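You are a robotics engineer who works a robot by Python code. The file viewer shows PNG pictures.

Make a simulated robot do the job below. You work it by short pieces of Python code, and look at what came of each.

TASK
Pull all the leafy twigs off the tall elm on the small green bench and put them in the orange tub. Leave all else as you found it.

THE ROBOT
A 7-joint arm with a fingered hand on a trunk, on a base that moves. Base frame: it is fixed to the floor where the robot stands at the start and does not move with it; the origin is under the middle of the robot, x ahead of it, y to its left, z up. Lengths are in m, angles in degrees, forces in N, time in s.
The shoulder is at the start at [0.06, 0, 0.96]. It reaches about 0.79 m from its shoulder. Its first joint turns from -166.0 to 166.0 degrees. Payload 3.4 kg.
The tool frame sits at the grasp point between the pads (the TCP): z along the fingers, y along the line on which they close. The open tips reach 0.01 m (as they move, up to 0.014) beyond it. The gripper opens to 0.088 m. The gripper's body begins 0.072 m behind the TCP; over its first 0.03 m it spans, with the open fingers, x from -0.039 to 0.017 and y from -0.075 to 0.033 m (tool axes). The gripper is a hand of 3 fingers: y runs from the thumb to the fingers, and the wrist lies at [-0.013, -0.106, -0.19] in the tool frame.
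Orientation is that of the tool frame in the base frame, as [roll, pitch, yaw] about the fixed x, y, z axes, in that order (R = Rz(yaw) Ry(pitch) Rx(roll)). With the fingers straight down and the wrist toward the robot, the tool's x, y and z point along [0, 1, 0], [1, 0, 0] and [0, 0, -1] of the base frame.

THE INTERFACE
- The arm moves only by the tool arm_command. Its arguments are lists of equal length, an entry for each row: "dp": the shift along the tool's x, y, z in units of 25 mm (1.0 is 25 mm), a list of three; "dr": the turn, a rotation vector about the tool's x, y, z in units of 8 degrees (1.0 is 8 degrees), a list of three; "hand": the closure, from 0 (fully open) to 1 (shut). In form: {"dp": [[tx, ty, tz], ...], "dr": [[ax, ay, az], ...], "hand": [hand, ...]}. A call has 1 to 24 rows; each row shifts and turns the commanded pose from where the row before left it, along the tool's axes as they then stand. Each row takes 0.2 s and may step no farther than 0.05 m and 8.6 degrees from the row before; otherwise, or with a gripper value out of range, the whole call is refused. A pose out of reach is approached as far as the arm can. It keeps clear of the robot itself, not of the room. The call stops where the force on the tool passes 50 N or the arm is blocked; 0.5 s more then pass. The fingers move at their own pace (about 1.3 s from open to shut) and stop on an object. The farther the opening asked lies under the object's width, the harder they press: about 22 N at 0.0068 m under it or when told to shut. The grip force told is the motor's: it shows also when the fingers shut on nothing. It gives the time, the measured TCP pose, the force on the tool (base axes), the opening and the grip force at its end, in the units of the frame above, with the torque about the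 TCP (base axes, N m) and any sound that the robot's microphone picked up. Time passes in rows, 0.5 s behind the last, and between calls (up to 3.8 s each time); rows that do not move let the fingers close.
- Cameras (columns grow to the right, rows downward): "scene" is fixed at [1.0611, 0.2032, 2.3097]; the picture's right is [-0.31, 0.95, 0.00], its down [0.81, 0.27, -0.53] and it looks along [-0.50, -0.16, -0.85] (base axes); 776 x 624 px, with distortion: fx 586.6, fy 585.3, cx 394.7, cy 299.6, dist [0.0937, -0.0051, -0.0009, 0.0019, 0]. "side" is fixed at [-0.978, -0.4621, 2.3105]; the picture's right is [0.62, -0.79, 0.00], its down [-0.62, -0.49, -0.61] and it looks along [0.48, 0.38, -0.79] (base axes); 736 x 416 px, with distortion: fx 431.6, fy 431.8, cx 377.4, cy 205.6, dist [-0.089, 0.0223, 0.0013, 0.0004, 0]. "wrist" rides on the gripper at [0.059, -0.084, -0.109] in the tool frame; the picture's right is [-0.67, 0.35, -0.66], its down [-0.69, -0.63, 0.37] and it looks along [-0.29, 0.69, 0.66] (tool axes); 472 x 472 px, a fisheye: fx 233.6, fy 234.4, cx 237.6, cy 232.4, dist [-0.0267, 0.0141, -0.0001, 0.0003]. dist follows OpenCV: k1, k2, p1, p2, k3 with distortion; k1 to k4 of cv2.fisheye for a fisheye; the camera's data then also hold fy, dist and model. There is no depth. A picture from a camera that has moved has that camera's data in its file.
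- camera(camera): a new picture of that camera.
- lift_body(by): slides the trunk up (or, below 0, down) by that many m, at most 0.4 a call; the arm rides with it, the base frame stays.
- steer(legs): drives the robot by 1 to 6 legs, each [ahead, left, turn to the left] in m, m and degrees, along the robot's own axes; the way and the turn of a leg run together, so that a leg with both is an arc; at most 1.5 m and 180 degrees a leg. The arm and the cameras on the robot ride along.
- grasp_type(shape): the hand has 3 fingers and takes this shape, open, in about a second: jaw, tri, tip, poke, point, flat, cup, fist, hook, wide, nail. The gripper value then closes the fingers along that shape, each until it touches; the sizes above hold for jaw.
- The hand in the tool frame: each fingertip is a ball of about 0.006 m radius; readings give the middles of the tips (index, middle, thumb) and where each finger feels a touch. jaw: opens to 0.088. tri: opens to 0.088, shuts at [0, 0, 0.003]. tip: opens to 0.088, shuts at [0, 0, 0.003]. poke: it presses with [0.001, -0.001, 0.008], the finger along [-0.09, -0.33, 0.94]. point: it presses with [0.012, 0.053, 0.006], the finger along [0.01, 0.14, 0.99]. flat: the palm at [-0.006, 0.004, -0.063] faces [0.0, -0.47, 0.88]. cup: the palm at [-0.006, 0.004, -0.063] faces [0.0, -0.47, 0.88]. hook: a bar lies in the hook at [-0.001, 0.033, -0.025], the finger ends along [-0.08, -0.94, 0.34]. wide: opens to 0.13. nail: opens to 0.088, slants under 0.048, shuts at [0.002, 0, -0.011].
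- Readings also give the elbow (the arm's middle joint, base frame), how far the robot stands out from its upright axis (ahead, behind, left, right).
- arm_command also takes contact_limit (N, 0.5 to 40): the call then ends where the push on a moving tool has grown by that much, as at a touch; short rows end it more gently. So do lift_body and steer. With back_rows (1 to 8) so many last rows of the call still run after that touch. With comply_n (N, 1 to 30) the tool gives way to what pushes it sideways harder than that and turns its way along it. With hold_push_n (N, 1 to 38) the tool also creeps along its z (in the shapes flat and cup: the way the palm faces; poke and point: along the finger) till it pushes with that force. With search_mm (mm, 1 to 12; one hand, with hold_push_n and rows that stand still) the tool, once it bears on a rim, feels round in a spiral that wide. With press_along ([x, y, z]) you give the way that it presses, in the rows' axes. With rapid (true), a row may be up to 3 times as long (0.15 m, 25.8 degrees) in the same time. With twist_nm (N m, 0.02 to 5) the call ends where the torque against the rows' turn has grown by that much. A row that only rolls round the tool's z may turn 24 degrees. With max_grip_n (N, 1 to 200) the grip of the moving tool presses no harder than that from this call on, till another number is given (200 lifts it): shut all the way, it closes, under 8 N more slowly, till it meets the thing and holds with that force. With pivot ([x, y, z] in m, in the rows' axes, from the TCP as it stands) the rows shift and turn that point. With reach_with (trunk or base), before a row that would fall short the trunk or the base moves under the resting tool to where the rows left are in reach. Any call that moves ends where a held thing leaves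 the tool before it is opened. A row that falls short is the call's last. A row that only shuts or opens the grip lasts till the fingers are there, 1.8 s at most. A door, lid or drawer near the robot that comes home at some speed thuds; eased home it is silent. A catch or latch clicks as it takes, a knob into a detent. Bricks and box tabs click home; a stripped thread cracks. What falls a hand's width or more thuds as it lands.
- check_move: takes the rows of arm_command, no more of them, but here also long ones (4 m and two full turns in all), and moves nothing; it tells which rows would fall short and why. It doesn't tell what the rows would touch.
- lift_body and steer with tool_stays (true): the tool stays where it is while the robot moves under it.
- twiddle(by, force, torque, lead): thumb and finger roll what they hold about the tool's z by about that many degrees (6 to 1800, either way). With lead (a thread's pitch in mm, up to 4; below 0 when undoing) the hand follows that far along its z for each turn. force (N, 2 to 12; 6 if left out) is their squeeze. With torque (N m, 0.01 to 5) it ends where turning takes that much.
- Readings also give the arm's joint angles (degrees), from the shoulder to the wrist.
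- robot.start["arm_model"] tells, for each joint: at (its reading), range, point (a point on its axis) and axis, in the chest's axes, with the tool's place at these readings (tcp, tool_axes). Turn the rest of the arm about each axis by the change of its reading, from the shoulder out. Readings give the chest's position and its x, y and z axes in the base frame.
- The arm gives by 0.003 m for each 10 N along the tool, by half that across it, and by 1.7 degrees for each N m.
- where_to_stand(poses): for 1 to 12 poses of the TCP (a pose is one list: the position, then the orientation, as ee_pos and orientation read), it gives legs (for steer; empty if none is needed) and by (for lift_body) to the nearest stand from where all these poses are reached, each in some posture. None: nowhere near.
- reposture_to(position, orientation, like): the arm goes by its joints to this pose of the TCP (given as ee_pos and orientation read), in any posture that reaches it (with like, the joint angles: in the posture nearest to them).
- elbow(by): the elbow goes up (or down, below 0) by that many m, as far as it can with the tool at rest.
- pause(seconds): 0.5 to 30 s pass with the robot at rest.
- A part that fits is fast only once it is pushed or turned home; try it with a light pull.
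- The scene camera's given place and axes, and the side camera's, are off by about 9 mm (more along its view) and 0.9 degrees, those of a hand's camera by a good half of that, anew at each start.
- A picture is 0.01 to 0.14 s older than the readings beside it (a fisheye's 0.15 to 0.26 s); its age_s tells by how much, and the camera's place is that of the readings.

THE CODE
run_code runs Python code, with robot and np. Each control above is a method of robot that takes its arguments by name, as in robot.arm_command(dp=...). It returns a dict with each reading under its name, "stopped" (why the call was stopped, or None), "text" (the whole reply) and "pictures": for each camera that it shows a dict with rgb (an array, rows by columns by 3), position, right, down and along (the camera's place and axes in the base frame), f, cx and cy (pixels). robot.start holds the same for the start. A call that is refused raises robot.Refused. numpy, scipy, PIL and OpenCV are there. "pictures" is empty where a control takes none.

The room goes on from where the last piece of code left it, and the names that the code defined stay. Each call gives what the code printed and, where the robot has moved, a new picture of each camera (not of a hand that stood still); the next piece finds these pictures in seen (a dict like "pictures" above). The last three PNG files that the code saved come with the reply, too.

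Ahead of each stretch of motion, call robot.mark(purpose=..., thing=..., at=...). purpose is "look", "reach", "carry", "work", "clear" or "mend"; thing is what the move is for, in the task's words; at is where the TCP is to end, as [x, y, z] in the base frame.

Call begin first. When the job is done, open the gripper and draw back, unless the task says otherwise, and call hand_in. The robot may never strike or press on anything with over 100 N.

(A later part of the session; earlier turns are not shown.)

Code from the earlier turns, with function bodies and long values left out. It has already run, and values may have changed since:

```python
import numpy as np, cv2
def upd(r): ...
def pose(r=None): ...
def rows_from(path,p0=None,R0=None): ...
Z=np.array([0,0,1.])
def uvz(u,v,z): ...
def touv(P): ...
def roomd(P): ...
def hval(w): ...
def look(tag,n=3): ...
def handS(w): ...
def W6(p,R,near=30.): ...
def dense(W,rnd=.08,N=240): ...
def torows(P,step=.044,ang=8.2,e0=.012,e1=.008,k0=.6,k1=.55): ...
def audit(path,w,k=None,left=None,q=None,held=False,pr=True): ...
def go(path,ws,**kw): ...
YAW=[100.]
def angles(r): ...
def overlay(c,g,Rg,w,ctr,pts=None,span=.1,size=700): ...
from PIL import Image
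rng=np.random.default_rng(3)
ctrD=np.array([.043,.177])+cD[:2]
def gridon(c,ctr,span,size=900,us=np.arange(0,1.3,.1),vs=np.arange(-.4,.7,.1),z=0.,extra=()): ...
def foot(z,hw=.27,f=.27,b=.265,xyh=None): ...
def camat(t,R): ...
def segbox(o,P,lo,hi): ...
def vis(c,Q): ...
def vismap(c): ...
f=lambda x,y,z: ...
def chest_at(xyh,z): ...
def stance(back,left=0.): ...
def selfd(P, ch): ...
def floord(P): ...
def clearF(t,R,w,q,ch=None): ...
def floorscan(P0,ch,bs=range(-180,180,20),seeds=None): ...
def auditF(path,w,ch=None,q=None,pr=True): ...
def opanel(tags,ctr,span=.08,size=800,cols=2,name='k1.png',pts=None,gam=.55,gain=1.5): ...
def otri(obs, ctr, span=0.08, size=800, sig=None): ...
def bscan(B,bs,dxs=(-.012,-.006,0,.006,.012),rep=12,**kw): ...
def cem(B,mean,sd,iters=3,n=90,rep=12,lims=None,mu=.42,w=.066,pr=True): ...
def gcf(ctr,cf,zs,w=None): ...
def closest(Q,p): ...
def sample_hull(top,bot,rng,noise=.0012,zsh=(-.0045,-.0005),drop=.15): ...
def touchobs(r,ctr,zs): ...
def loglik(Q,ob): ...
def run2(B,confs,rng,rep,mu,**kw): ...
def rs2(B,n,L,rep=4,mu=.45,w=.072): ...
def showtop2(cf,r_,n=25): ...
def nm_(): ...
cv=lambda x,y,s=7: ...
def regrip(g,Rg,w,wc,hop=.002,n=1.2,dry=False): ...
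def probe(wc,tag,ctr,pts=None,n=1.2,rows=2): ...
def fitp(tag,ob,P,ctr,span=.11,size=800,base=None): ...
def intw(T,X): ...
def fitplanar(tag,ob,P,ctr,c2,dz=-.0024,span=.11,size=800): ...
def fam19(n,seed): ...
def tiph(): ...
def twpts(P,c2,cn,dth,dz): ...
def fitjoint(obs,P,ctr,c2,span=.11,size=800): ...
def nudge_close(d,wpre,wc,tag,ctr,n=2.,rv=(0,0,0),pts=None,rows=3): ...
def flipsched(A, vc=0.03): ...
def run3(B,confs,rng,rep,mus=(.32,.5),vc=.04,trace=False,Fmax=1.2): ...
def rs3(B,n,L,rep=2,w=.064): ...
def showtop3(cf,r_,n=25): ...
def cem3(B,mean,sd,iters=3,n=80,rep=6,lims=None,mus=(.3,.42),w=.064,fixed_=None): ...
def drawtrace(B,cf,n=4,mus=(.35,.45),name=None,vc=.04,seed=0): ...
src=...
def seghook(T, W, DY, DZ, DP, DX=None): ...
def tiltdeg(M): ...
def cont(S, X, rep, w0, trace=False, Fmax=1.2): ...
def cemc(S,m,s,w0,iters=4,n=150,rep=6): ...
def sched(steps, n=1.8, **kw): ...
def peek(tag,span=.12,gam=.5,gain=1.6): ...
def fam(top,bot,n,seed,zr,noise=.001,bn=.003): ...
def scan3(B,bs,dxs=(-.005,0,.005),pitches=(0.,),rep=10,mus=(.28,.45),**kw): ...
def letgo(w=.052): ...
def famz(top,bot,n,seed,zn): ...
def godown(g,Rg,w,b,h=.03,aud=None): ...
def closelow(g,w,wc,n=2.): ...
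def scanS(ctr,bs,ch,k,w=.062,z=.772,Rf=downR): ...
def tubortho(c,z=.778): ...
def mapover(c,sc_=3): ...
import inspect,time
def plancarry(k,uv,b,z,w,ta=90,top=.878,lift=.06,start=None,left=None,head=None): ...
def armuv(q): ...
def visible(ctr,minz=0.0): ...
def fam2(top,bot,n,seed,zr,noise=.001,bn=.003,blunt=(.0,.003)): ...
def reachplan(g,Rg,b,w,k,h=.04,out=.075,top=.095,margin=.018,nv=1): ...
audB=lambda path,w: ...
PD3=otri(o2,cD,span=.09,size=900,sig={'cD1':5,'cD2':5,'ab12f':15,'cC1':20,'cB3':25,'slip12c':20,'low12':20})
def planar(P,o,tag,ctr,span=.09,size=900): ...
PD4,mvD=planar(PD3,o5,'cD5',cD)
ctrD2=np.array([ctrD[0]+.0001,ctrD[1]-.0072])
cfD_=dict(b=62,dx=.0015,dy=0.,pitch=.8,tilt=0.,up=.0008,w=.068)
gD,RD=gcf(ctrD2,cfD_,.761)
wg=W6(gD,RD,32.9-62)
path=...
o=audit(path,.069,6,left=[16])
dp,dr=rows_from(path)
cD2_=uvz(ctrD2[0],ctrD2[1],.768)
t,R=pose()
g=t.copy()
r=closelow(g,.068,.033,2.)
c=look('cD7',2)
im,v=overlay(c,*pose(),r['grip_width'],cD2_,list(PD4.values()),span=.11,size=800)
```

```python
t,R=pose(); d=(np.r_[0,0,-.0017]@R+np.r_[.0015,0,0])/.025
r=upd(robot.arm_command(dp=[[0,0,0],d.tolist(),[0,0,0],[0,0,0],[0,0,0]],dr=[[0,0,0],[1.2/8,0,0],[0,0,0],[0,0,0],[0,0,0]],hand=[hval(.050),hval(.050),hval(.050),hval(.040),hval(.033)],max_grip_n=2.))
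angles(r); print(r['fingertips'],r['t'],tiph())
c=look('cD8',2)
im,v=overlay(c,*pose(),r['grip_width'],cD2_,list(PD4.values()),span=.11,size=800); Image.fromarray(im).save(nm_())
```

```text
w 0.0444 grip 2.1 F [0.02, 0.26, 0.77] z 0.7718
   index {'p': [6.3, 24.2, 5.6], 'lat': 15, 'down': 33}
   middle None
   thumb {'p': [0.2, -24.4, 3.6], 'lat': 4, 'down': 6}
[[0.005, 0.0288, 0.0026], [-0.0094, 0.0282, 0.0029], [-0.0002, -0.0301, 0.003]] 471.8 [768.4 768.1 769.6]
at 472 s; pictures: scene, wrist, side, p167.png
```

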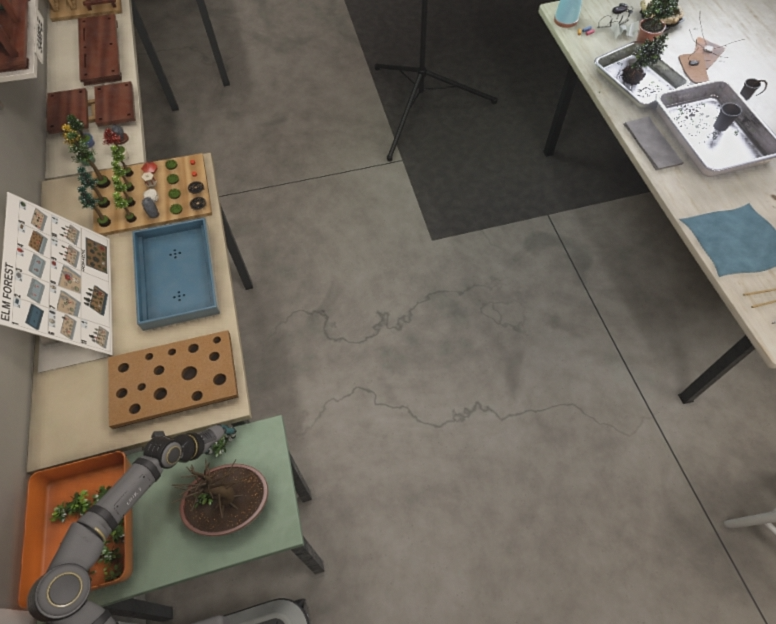

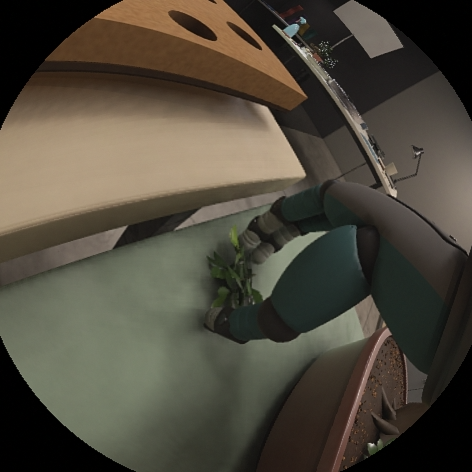

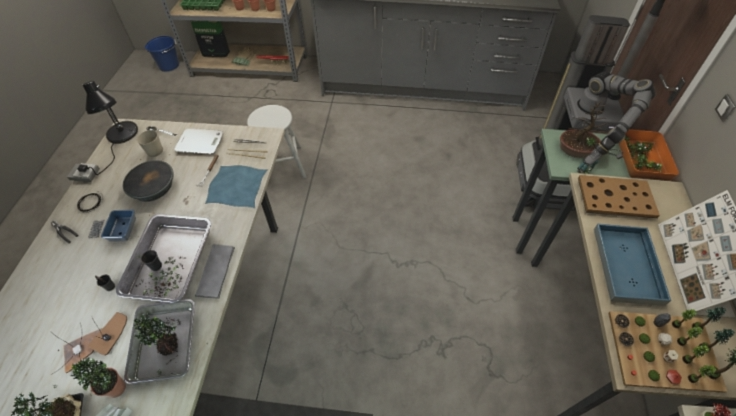

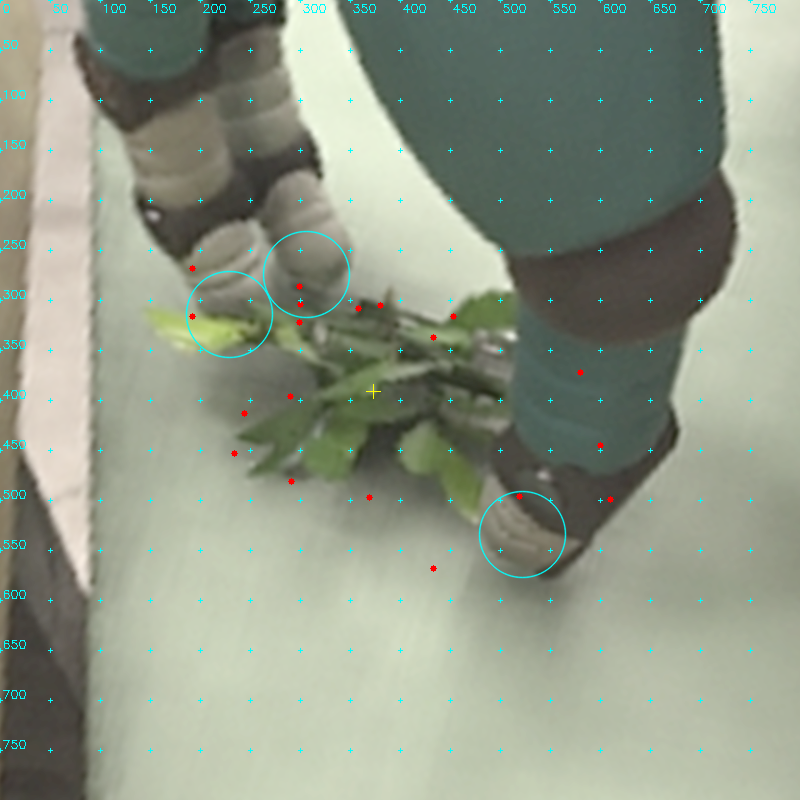

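```python
opanel(['cD7','cD8'],cD2_,span=.09,size=900,cols=2,name=nm_(),gam=.65,gain=1.35)
```

```text
at 472 s; pictures: p168.png
```

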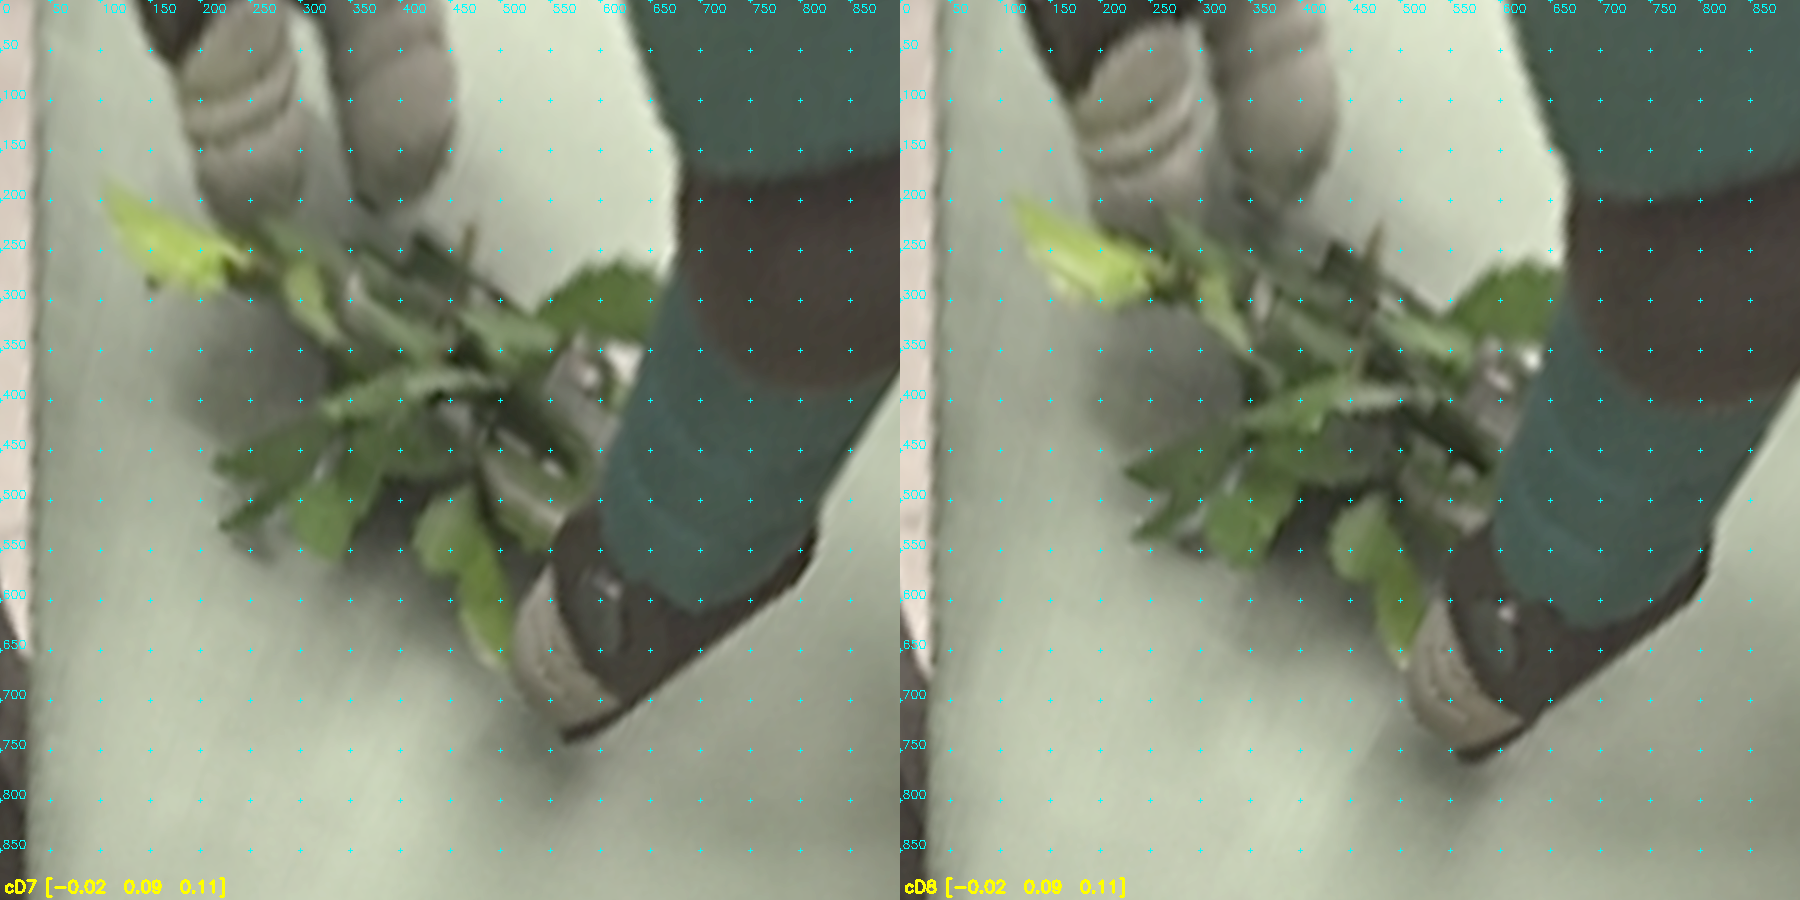

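```python
o8=dict(uptip=(112,195),L1=(225,470),L2=(232,542),L3=(345,570),low1=(505,668),up3=(345,428),stalk=(480,222),rear2=(268,215),low1b=(440,575))
PD5,mv8=planar(PD4,o8,'cD8',cD2_)
t,R=pose()
for k,p in PD5.items(): print(k,((p-t)@R*1000).round(1),'h %.1f'%((p[2]-.761)*1000))
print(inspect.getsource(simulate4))
```

```text
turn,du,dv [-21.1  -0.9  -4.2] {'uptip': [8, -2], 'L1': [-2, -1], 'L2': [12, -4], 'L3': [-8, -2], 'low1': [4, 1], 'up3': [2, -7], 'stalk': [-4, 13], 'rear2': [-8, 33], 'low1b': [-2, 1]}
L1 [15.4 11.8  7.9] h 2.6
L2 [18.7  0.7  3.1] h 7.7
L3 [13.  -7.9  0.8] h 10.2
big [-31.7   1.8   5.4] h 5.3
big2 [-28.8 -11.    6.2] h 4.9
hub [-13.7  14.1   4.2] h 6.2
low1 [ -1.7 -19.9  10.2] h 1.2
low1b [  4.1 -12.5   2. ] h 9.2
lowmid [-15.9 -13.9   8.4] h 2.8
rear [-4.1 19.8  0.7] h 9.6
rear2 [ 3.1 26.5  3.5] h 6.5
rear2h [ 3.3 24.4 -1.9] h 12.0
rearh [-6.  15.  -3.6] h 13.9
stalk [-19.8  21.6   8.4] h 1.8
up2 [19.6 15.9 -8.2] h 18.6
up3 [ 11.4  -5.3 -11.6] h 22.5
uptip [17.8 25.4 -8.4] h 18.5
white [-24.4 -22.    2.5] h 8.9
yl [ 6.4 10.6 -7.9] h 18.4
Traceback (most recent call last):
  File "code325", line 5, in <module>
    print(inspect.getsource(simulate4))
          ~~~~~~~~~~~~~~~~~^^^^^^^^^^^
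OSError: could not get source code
at 472 s; pictures: none, as the robot has not moved
```

```python
ctrD3=ctrD2+mv8[1:]*1e-3; rotD=mvD[0]+mv8[0]; print(ctrD3,rotD)
a=np.radians(rotD); Rm=np.array([[np.cos(a),-np.sin(a),0],[np.sin(a),np.cos(a),0],[0,0,1]])
PO={k:touv(p)-[ctrD[0],ctrD[1],.761] for k,p in PD3.items() if k!='rear2h'}
PO['rear2']=np.array([-.0062,-.0225,.003])
def famD(n,seed,extra=True):
    rg_=np.random.default_rng(seed); out=[]
    for i in range(n):
        P=dict(PO); T=np.array(list(P.values())+[[.008,.003,.014]]); T[:,2]+=rg_.uniform(-.001,.002); T[list(P).index('rear2'),2]=rg_.uniform(.002,.004)
        if extra: T=np.vstack([T,[[-.004,.026,.0105],[-.004,.026,.005]]])
        out+=fam2(T@Rm.T,np.array([[-.008,.004,0],[0,.014,0],[.008,.002,0],[-.006,-.012,0.]])@Rm.T,1,seed*100+i,(0,1e-6),noise=.001)
    return out
BD4=famD(12,6)
bs=list(range(0,360,15)); dxs=(-.01,-.005,0,.005,.01)
A1=scan3(BD4,bs,dxs=dxs,pitches=(0.,),rep=8,up=.0008,dz=0.,w=.074,mus=(.33,.48))
A2=scan3(BD4,bs,dxs=dxs,pitches=(0.,),rep=8,up=.0008,dz=.015,w1=.034,w2=.02,w=.074,mus=(.33,.48))
for b,a1,a2 in zip(bs,A1,A2): print(b,'old',round(b-rotD)%360,a1.round(1),a2.round(1))
```

```text
[0.0412 0.1656] -33.87444589794653
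0 old 34 [0.  0.2 0.5 0.5 0. ] [0.  0.1 0.9 0.8 0. ]
15 old 49 [0.  0.1 0.2 0.2 0. ] [0.  0.4 1.  0.5 0. ]
30 old 64 [0.  0.  0.2 0.6 0. ] [0.  0.1 0.6 0.6 0.2]
45 old 79 [0.  0.  0.4 0.5 0.6] [0.4 0.4 0.2 0.6 0.4]
60 old 94 [0.2 0.5 0.2 0.  0. ] [0.  0.6 0.5 0.2 0.1]
75 old 109 [0.  0.6 0.  0.2 0. ] [0.  0.6 0.6 0.8 0.1]
90 old 124 [0.  0.  0.1 0.  0. ] [0.2 0.8 1.  0.8 0.2]
105 old 139 [0.1 0.  0.2 0.  0. ] [0.4 0.6 0.8 1.  0.9]
120 old 154 [0.1 0.1 0.5 0.1 0. ] [0.6 0.4 0.8 0.8 0.5]
135 old 169 [0.  0.1 0.4 0.2 0.1] [0.4 0.8 1.  0.8 0.5]
150 old 184 [0.  0.  0.1 0.2 0. ] [0.  0.5 0.8 0.8 0.2]
165 old 199 [0.  0.1 0.2 0.1 0. ] [0.  0.4 1.  0.9 0.1]
180 old 214 [0.  0.4 0.2 0.1 0. ] [0.  0.2 0.4 1.  0.2]
195 old 229 [0.  0.  0.1 0.1 0. ] [0.  0.  0.2 0.1 0. ]
210 old 244 [0.  0.  0.1 0.  0. ] [0.1 0.2 0.6 0.  0.1]
225 old 259 [0.  0.2 0.8 0.2 0. ] [0.1 0.4 0.8 0.4 0. ]
240 old 274 [0.1 0.6 0.6 0.4 0.1] [0.1 0.5 0.9 0.4 0. ]
255 old 289 [0.  0.  0.1 0.1 0. ] [0.  0.  0.2 0.4 0.2]
270 old 304 [0.  0.  0.  0.2 0.1] [0.  0.4 0.6 0.6 0.2]
285 old 319 [0.  0.  0.  0.4 0.2] [0.1 0.8 0.9 0.9 0. ]
300 old 334 [0.  0.  0.5 0.4 0.4] [0.2 0.9 1.  0.9 0.4]
315 old 349 [0.  0.2 0.2 0.2 0. ] [0.6 1.  1.  1.  0.4]
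330 old 4 [0.  0.1 0.2 0.4 0.1] [0.4 0.6 1.  0.9 0.2]
345 old 19 [0.  0.  0.2 0.5 0. ] [0.1 0.8 0.9 0.8 0.2]
at 472 s; pictures: none, as the robot has not moved
```

```python
BD4=famD(12,6)+famD(6,7,False)
cfD=cem3(BD4,dict(b=108,dx=0.002,pitch=0,up=.001,w1=.034,w2=.02,dz=.015,sy=0.,dp=0.),dict(b=12,dx=.004,pitch=3,up=.0007,w1=.005,w2=.005,dz=.004,sy=.003,dp=5),iters=5,n=100,rep=8,lims=dict(b=(85,128),up=(.0009,.02)),w=.07,mus=(.3,.55))
print(cfD)
print((run3(BD4,[cfD]*3,rng,18,(.3,.55))>0).mean(),(run3(BD4,[{**cfD,'sy':0,'dp':0}]*3,rng,18,(.3,.55))>0).mean())
drawtrace(BD4,cfD,n=4)
```

```text
0 mean 0.34 elite 0.78 {'b': (114.2, 9.3), 'dx': (3.7, 3.1), 'pitch': (-0.6, 2.3), 'up': (1.2, 0.5), 'w1': (31.6, 5.2), 'w2': (18.2, 4.9), 'dz': (12.9, 3.2), 'sy': (-0.6, 2.9), 'dp': (-0.6, 3.9)}
1 mean 0.59 elite 0.94 {'b': (120.5, 7.8), 'dx': (2.2, 2.6), 'pitch': (-1.0, 1.6), 'up': (1.1, 0.3), 'w1': (31.3, 5.0), 'w2': (17.2, 4.1), 'dz': (12.9, 2.8), 'sy': (-0.1, 2.8), 'dp': (-0.4, 4.1)}
2 mean 0.77 elite 1.00 {'b': (124.4, 5.2), 'dx': (2.3, 2.1), 'pitch': (-1.2, 1.2), 'up': (1.0, 0.2), 'w1': (30.0, 4.1), 'w2': (17.3, 3.5), 'dz': (13.1, 2.2), 'sy': (0.8, 2.6), 'dp': (-0.1, 4.1)}
3 mean 0.86 elite 1.00 {'b': (125.5, 4.3), 'dx': (2.2, 2.0), 'pitch': (-1.4, 1.1), 'up': (1.0, 0.2), 'w1': (29.7, 3.7), 'w2': (16.0, 3.1), 'dz': (13.5, 2.2), 'sy': (0.6, 2.5), 'dp': (-0.7, 3.6)}
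4 mean 0.89 elite 1.00 {'b': (124.3, 3.9), 'dx': (1.9, 1.9), 'pitch': (-1.7, 1.1), 'up': (1.0, 0.1), 'w1': (29.7, 3.8), 'w2': (16.4, 2.5), 'dz': (14.6, 2.2), 'sy': (1.0, 2.3), 'dp': (0.6, 3.6)}
{'dy': 0.0, 'tilt': 0.0, 'pitch': -1.706316520853194, 'up': 0.0010151687753978764, 'w': 0.07, 'b': 124.26818035826993, 'dx': 0.0019314777720590224, 'w1': 0.02969466581598375, 'w2': 0.01638249651317903, 'dz': 0.014578336454916565, 'sy': 0.0009564644872906463, 'dp': 0.6048801249319916}
0.9259259259259259 0.8888888888888888
at 472 s; pictures: p169.png
```

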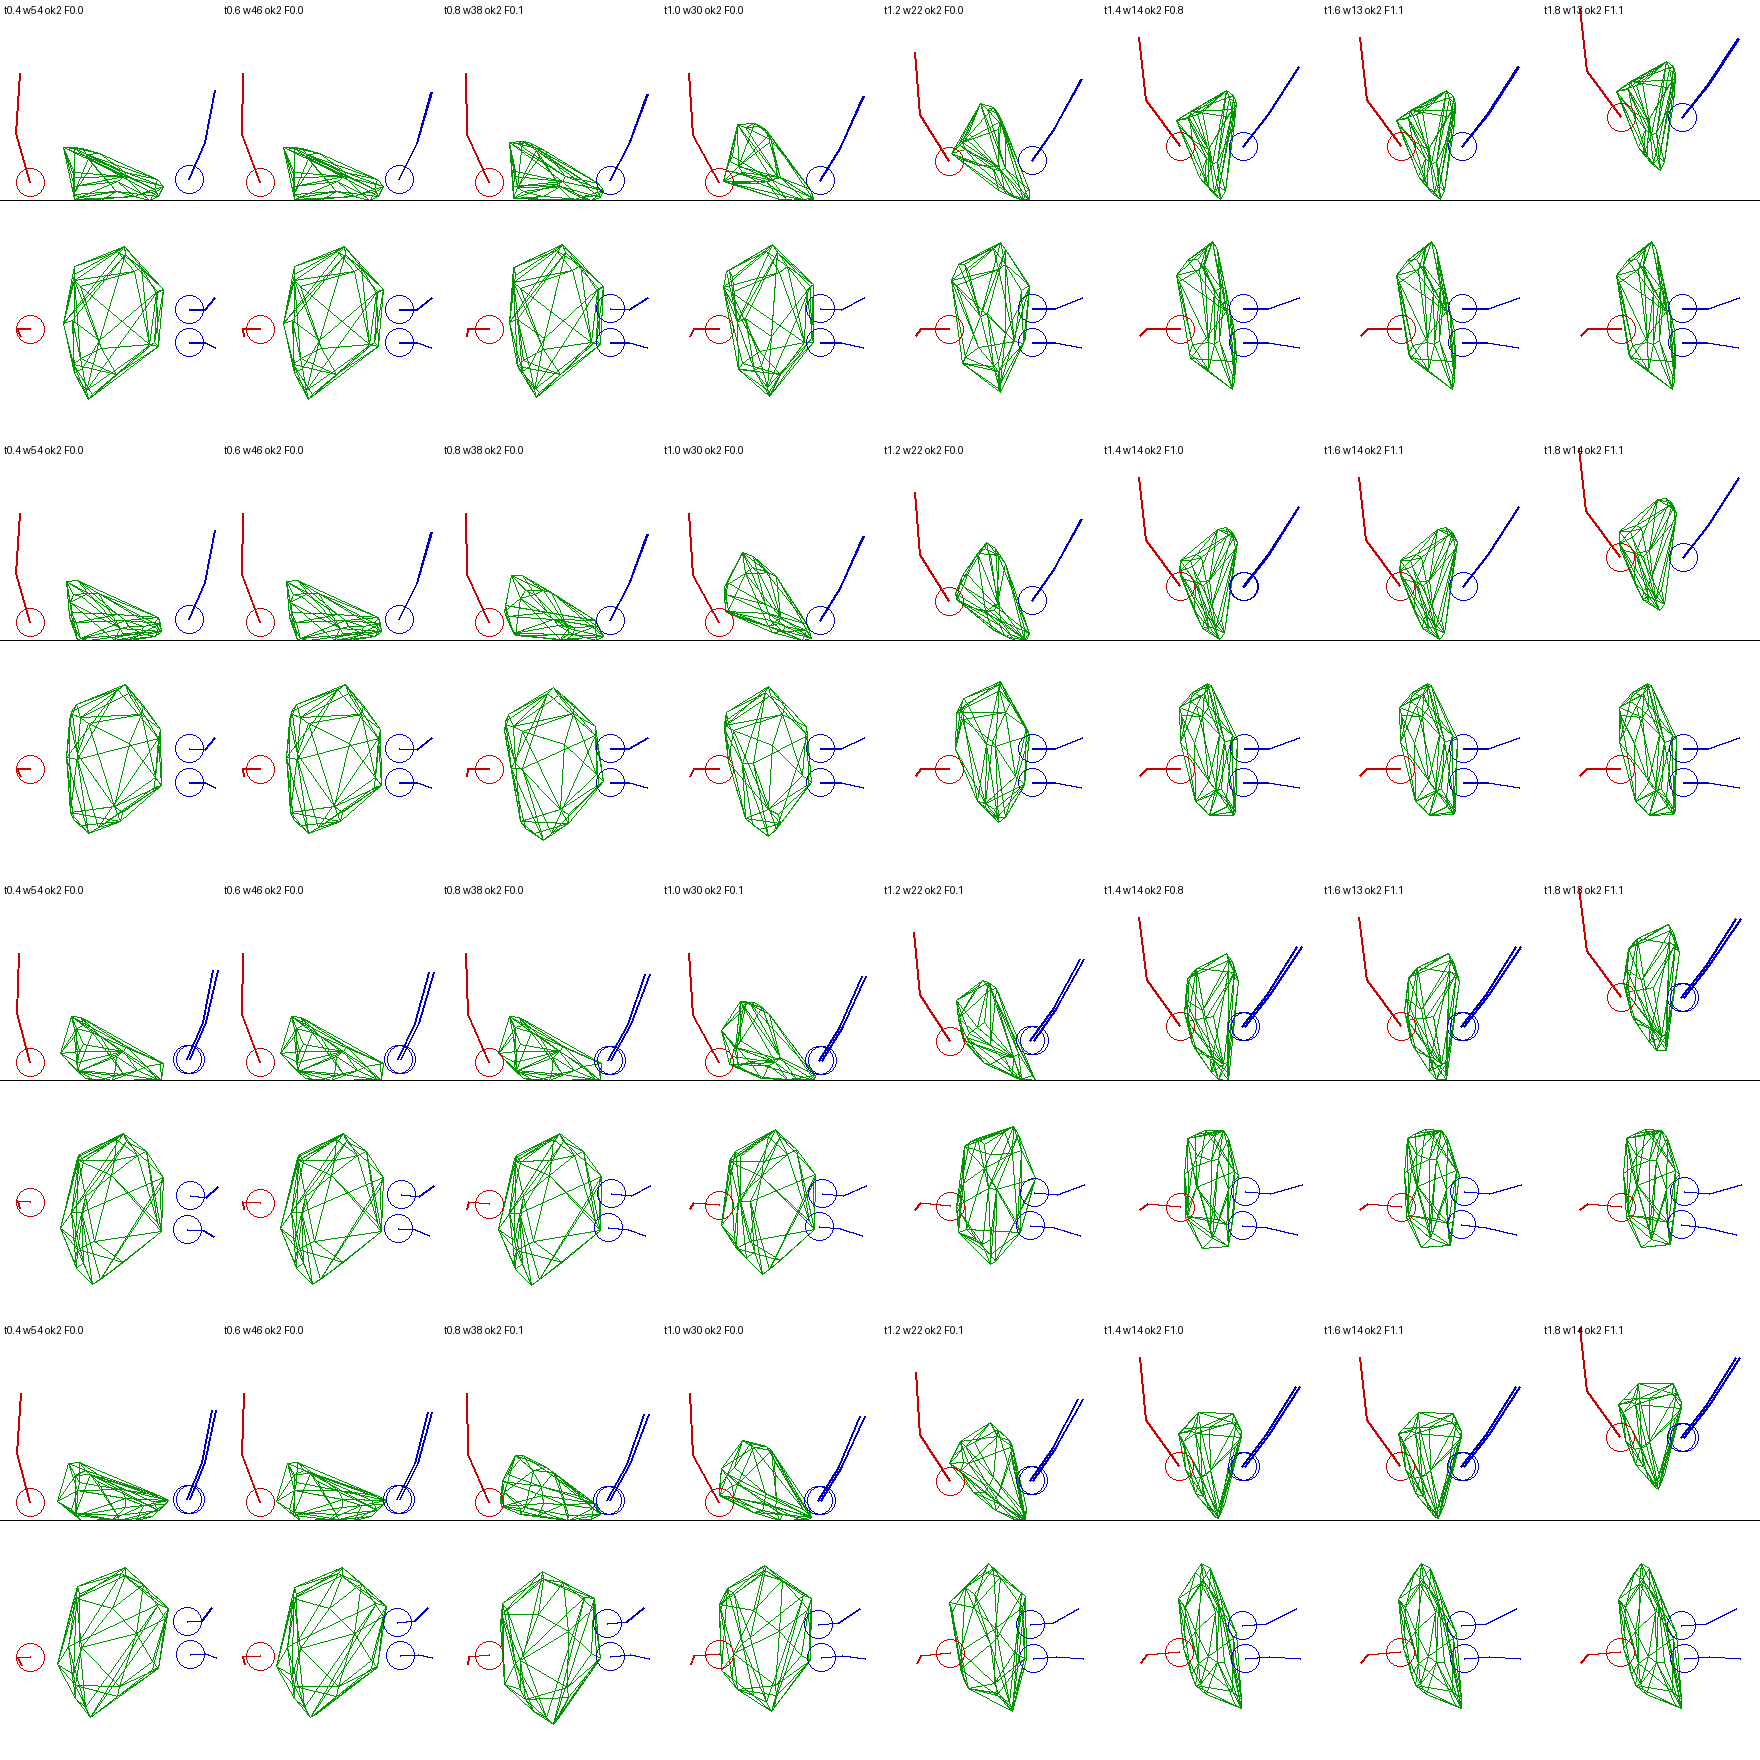

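```python
bD=122
cfD_=dict(b=bD,dx=.002,dy=.001,pitch=-1.5,tilt=0.,up=.0010,w=.066)
gD,RD=gcf(ctrD3,cfD_,.761); print(touv(gD))
t,R=pose(); wg=W6(gD,RD,32.9-bD); w0=W6(t,R,YAW[0]); 
path=[(t,R),(t+Z*.003,R)]+torows(dense([w0+np.r_[0,0,.004,0,0,0],wg+np.r_[0,0,.006,0,0,0],wg+np.r_[0,0,.0012,0,0,0]],rnd=.004),step=.012,e0=.008,e1=.003,ang=7.5)
ws=[.056]+[.066]*(len(path)-1)
o=audit(path,ws,6,left=[16]); print(o[0].T.round(3)); 
for (p,R_),w_ in zip(path,ws):
    H,nf=handS(w_); P=H[:,:3]@R_.T+p; m=P[:,2]>.79; d=roomd(P[m])-H[m,3]; i=d.argmin(); print(touv(p).round(4),'side %.4f'%d[i],touv(P[m][i]).round(3))
print(armuv(o[3]))
dp,dr=rows_from(path); cm=robot.check_move(dp=dp,dr=dr,hand=[hval(x) for x in ws]); print(cm['text'][:200])
```

```text
[0.04   0.1637 0.7724]
rows 12 clear wood/leaf/room [ 0.024  0.067 -0.   ] at [1 0 0] ikerr 0.0001 jump 8 margin 21 [-18.  81. -76.  41.  35.  94.  99.]
[[ 0.025  0.024  0.032  0.039  0.046  0.05   0.055  0.059  0.061  0.061  0.056  0.054]
 [ 0.067  0.068  0.074  0.079  0.084  0.089  0.094  0.099  0.1    0.1    0.097  0.097]
 [-0.     0.002  0.003  0.002  0.002  0.002  0.003  0.004  0.005  0.007  0.007  0.003]]
[0.0383 0.1709 0.7718] side 0.0019 [0.01  0.133 0.804]
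[0.0383 0.1709 0.7748] side 0.0022 [0.009 0.131 0.808]
[0.0385 0.1701 0.7761] side 0.0065 [0.014 0.127 0.808]
[0.0387 0.1693 0.7764] side 0.0113 [0.019 0.123 0.807]
[0.0389 0.1685 0.7767] side 0.0167 [0.025 0.12  0.807]
[0.0391 0.1677 0.777 ] side 0.0221 [0.032 0.12  0.792]
[0.0393 0.1669 0.7773] side 0.0211 [0.054 0.121 0.791]
[0.0395 0.1661 0.7775] side 0.0222 [0.059 0.122 0.792]
[0.0396 0.1653 0.7778] side 0.0191 [0.027 0.197 0.804]
[0.0398 0.1645 0.7781] side 0.0156 [0.024 0.195 0.803]
[0.04   0.1638 0.7769] side 0.0122 [0.02  0.196 0.795]
[0.04   0.1637 0.7736] side 0.0120 [0.02  0.196 0.792]
[[ 0.548  0.305  0.775]
 [ 0.548  0.305  0.929]
 [ 0.475  0.329  0.941]
 [ 0.292  0.352  0.962]
 [ 0.187  0.345  0.968]
 [-0.008  0.264  0.961]
 [ 0.015  0.227  0.906]]
every row is in reach
fingertips at the last pose, as now bent (base frame): [[0.743, -0.361, 0.77], [0.757, -0.362, 0.77], [0.749, -0.419, 0.769]]
at 472 s; pictures: scene, wrist, side
```

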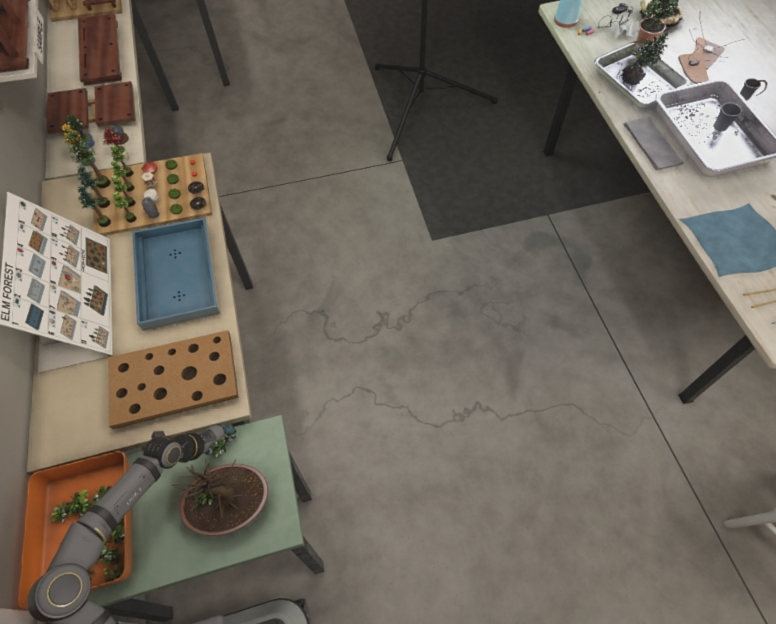

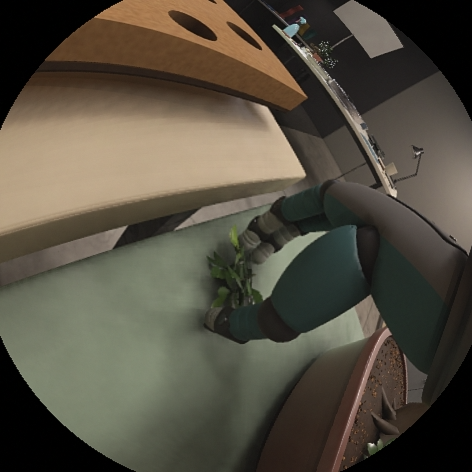

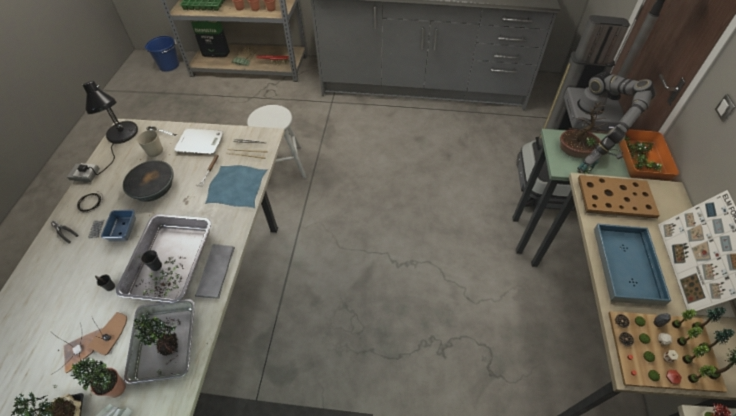

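```python
robot.mark(purpose='mend',thing='fallen leafy twig',at=gD.tolist())
r=go(path,ws,contact_limit=4.,max_grip_n=20); YAW[0]=wg[3]; print(tiph(),r.get('touch'))
c=look('cD9',3); cD3_=uvz(ctrD3[0],ctrD3[1],.768)
im,v=overlay(c,*pose(),r['grip_width'],cD3_,list(PD5.values()),span=.11,size=800); Image.fromarray(im).save(nm_())
opanel(['cD8','cD9'],cD3_,span=.09,size=900,cols=2,name=nm_(),pts=PD5,gam=.7,gain=1.25)
```

```text
go: t 475.4 None err mm [ 2.5  1.5 -1.4] deg 0.5 w 0.0676 grip 0.0 q [-18.  80. -76.  42.  36.  94.  98.] [] {}
[769.9 770.  768.3] None
at 475 s; pictures: scene, wrist, side, p170.png, p171.png
```

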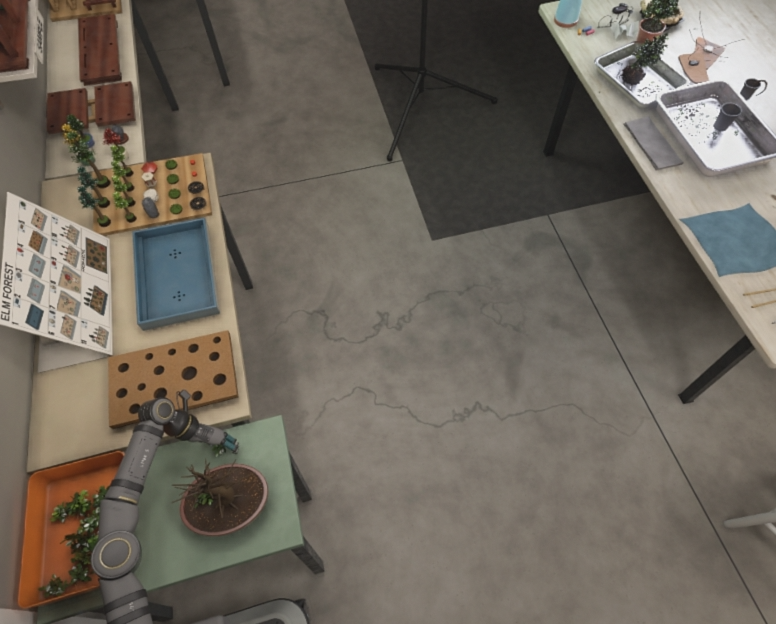

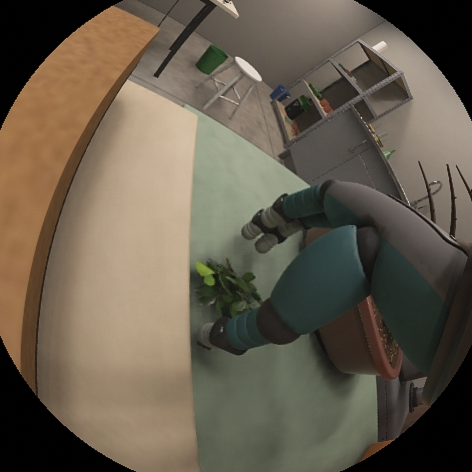

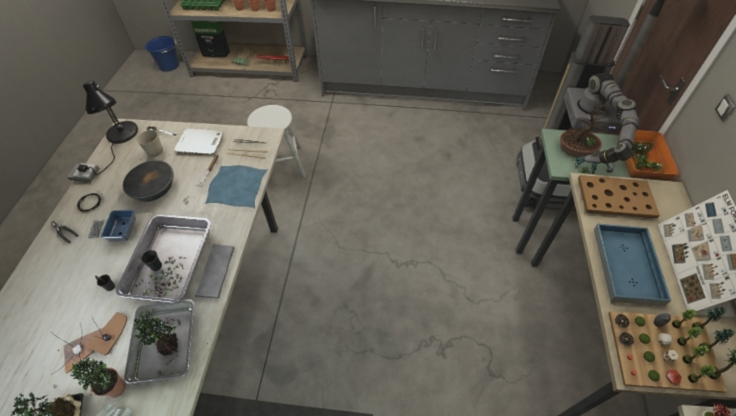

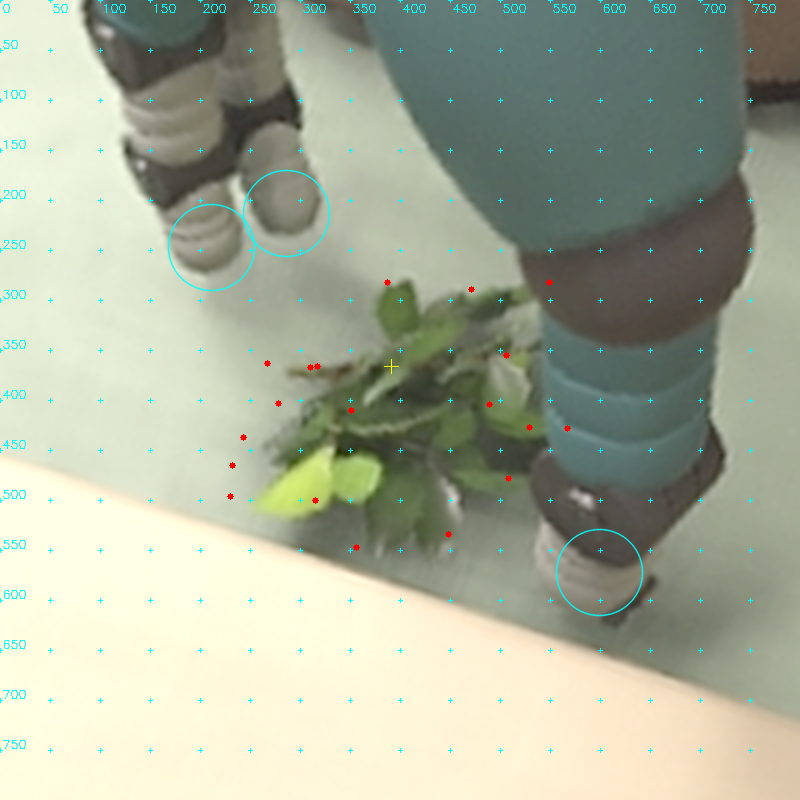

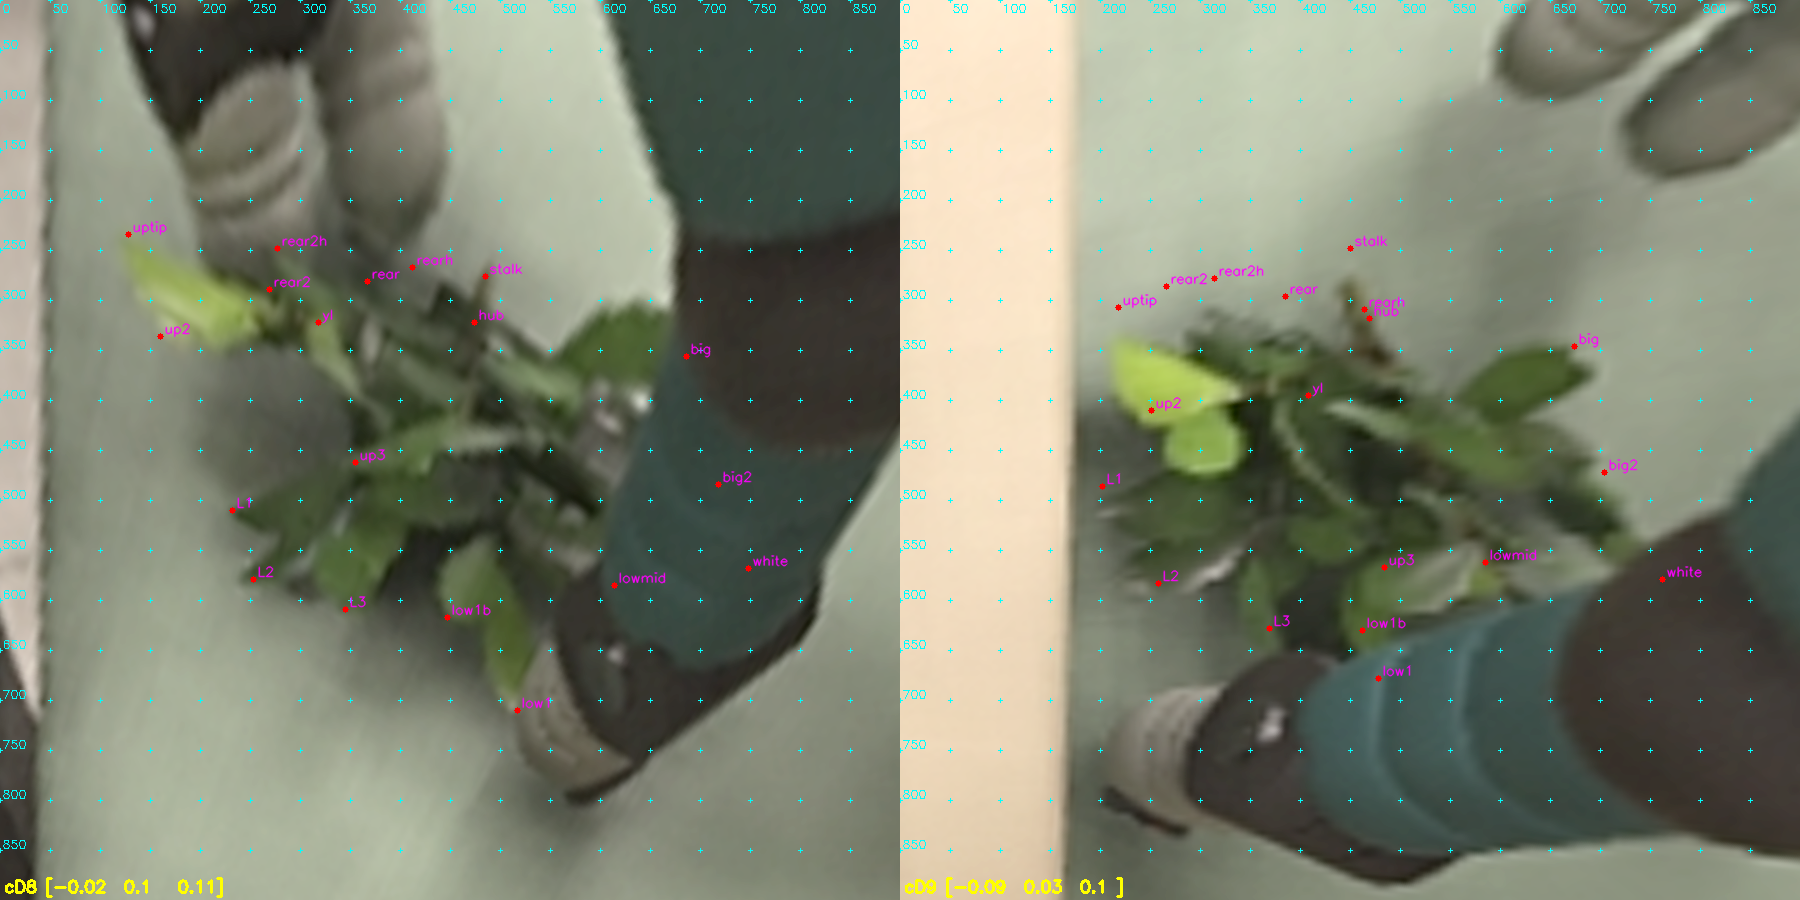

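```python
o9=dict(uptip=(210,340),stalk=(448,280),big=(690,370),L1=(200,513),L2=(235,590),L3=(365,645),rear2=(290,318))
PD6,mv9=planar(PD5,o9,'cD9',cD3_)
ctrD4=ctrD3+mv9[1:]*1e-3*.75
g,_=gcf(ctrD4,cfD_,.761); t,R=pose(); g[2]=t[2]-.0002; print((g-t)@R*1000)
r=closelow(g,.066,.032,2.)
c=look('cD10',2)
im,v=overlay(c,*pose(),r['grip_width'],cD3_,list(PD6.values()),span=.11,size=800); Image.fromarray(im).save(nm_())
```

```text
turn,du,dv [ 0.6 -0.3  2.7] {'uptip': [7, -6], 'stalk': [2, -6], 'big': [-17, 5], 'L1': [0, -4], 'L2': [20, 19], 'L3': [0, 10], 'rear2': [-25, -7]}
[ 1.5952 -3.2706  0.1204]
w 0.0313 grip 1.9 F [0.12, 0.05, 0.09] z 0.7727
   index {'p': [4.6, 16.9, 6.8], 'lat': -5, 'down': 55}
   middle {'p': [-7.9, 21.0, 8.8], 'lat': 45, 'down': 75}
   thumb {'p': [0.1, -19.0, 1.5], 'lat': 0, 'down': -1}
[[0.0049, 0.0199, 0.0024], [-0.0091, 0.0222, 0.0041], [0.0001, -0.0243, 0.0016]] 478.2 None tips [770.7 769.1 770.6]
at 478 s; pictures: scene, wrist, side, p172.png
```

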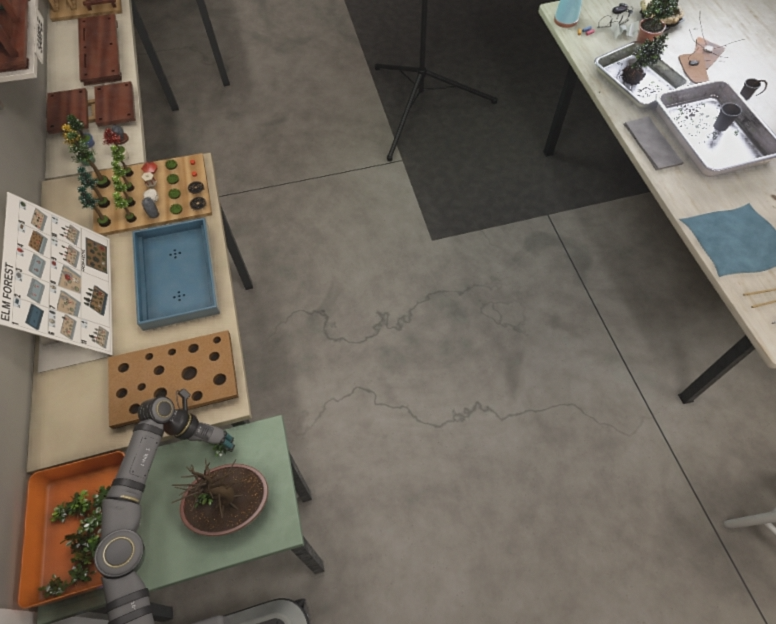

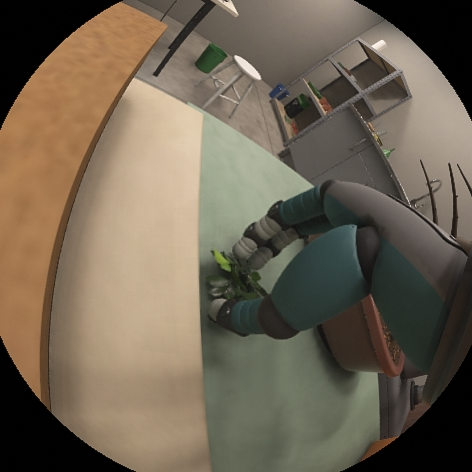

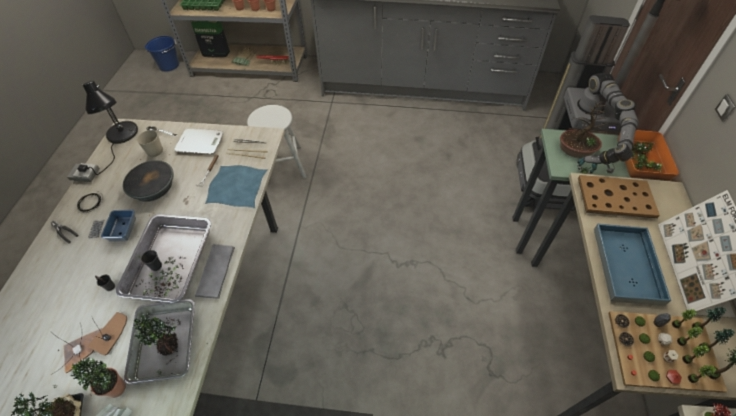

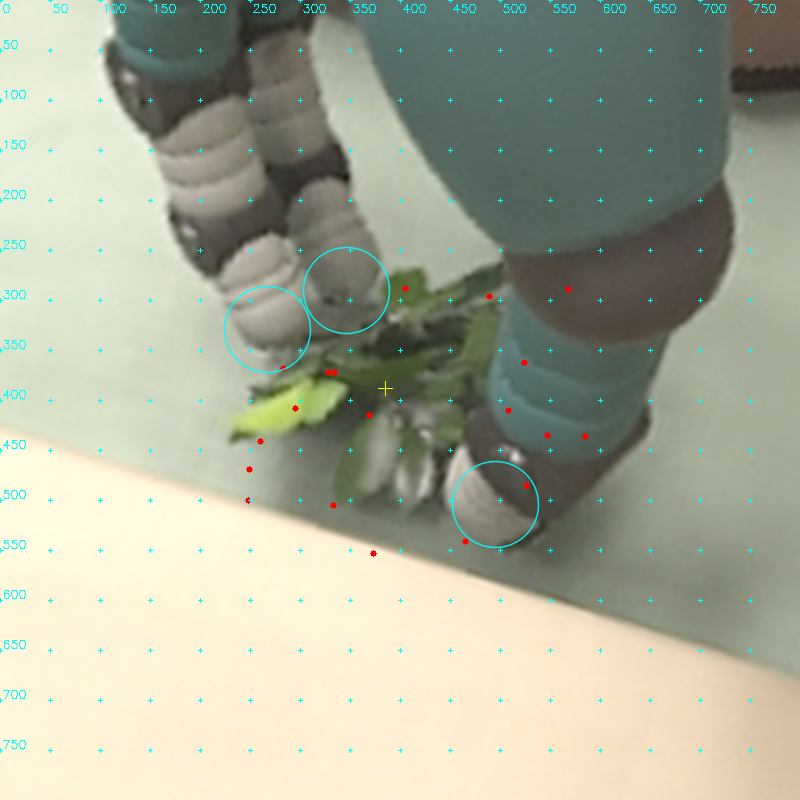

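```python
opanel(['cD9','cD10'],cD3_,span=.09,size=900,cols=2,name=nm_(),gam=.65,gain=1.35)
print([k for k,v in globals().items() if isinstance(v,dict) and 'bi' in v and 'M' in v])
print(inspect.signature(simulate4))
src=inspect.getsource(simulate3); print(src)
```

```text
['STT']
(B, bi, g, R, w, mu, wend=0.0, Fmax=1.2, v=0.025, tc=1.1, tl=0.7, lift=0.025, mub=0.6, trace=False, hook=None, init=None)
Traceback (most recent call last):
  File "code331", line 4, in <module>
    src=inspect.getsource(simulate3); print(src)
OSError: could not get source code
at 478 s; pictures: p173.png
```

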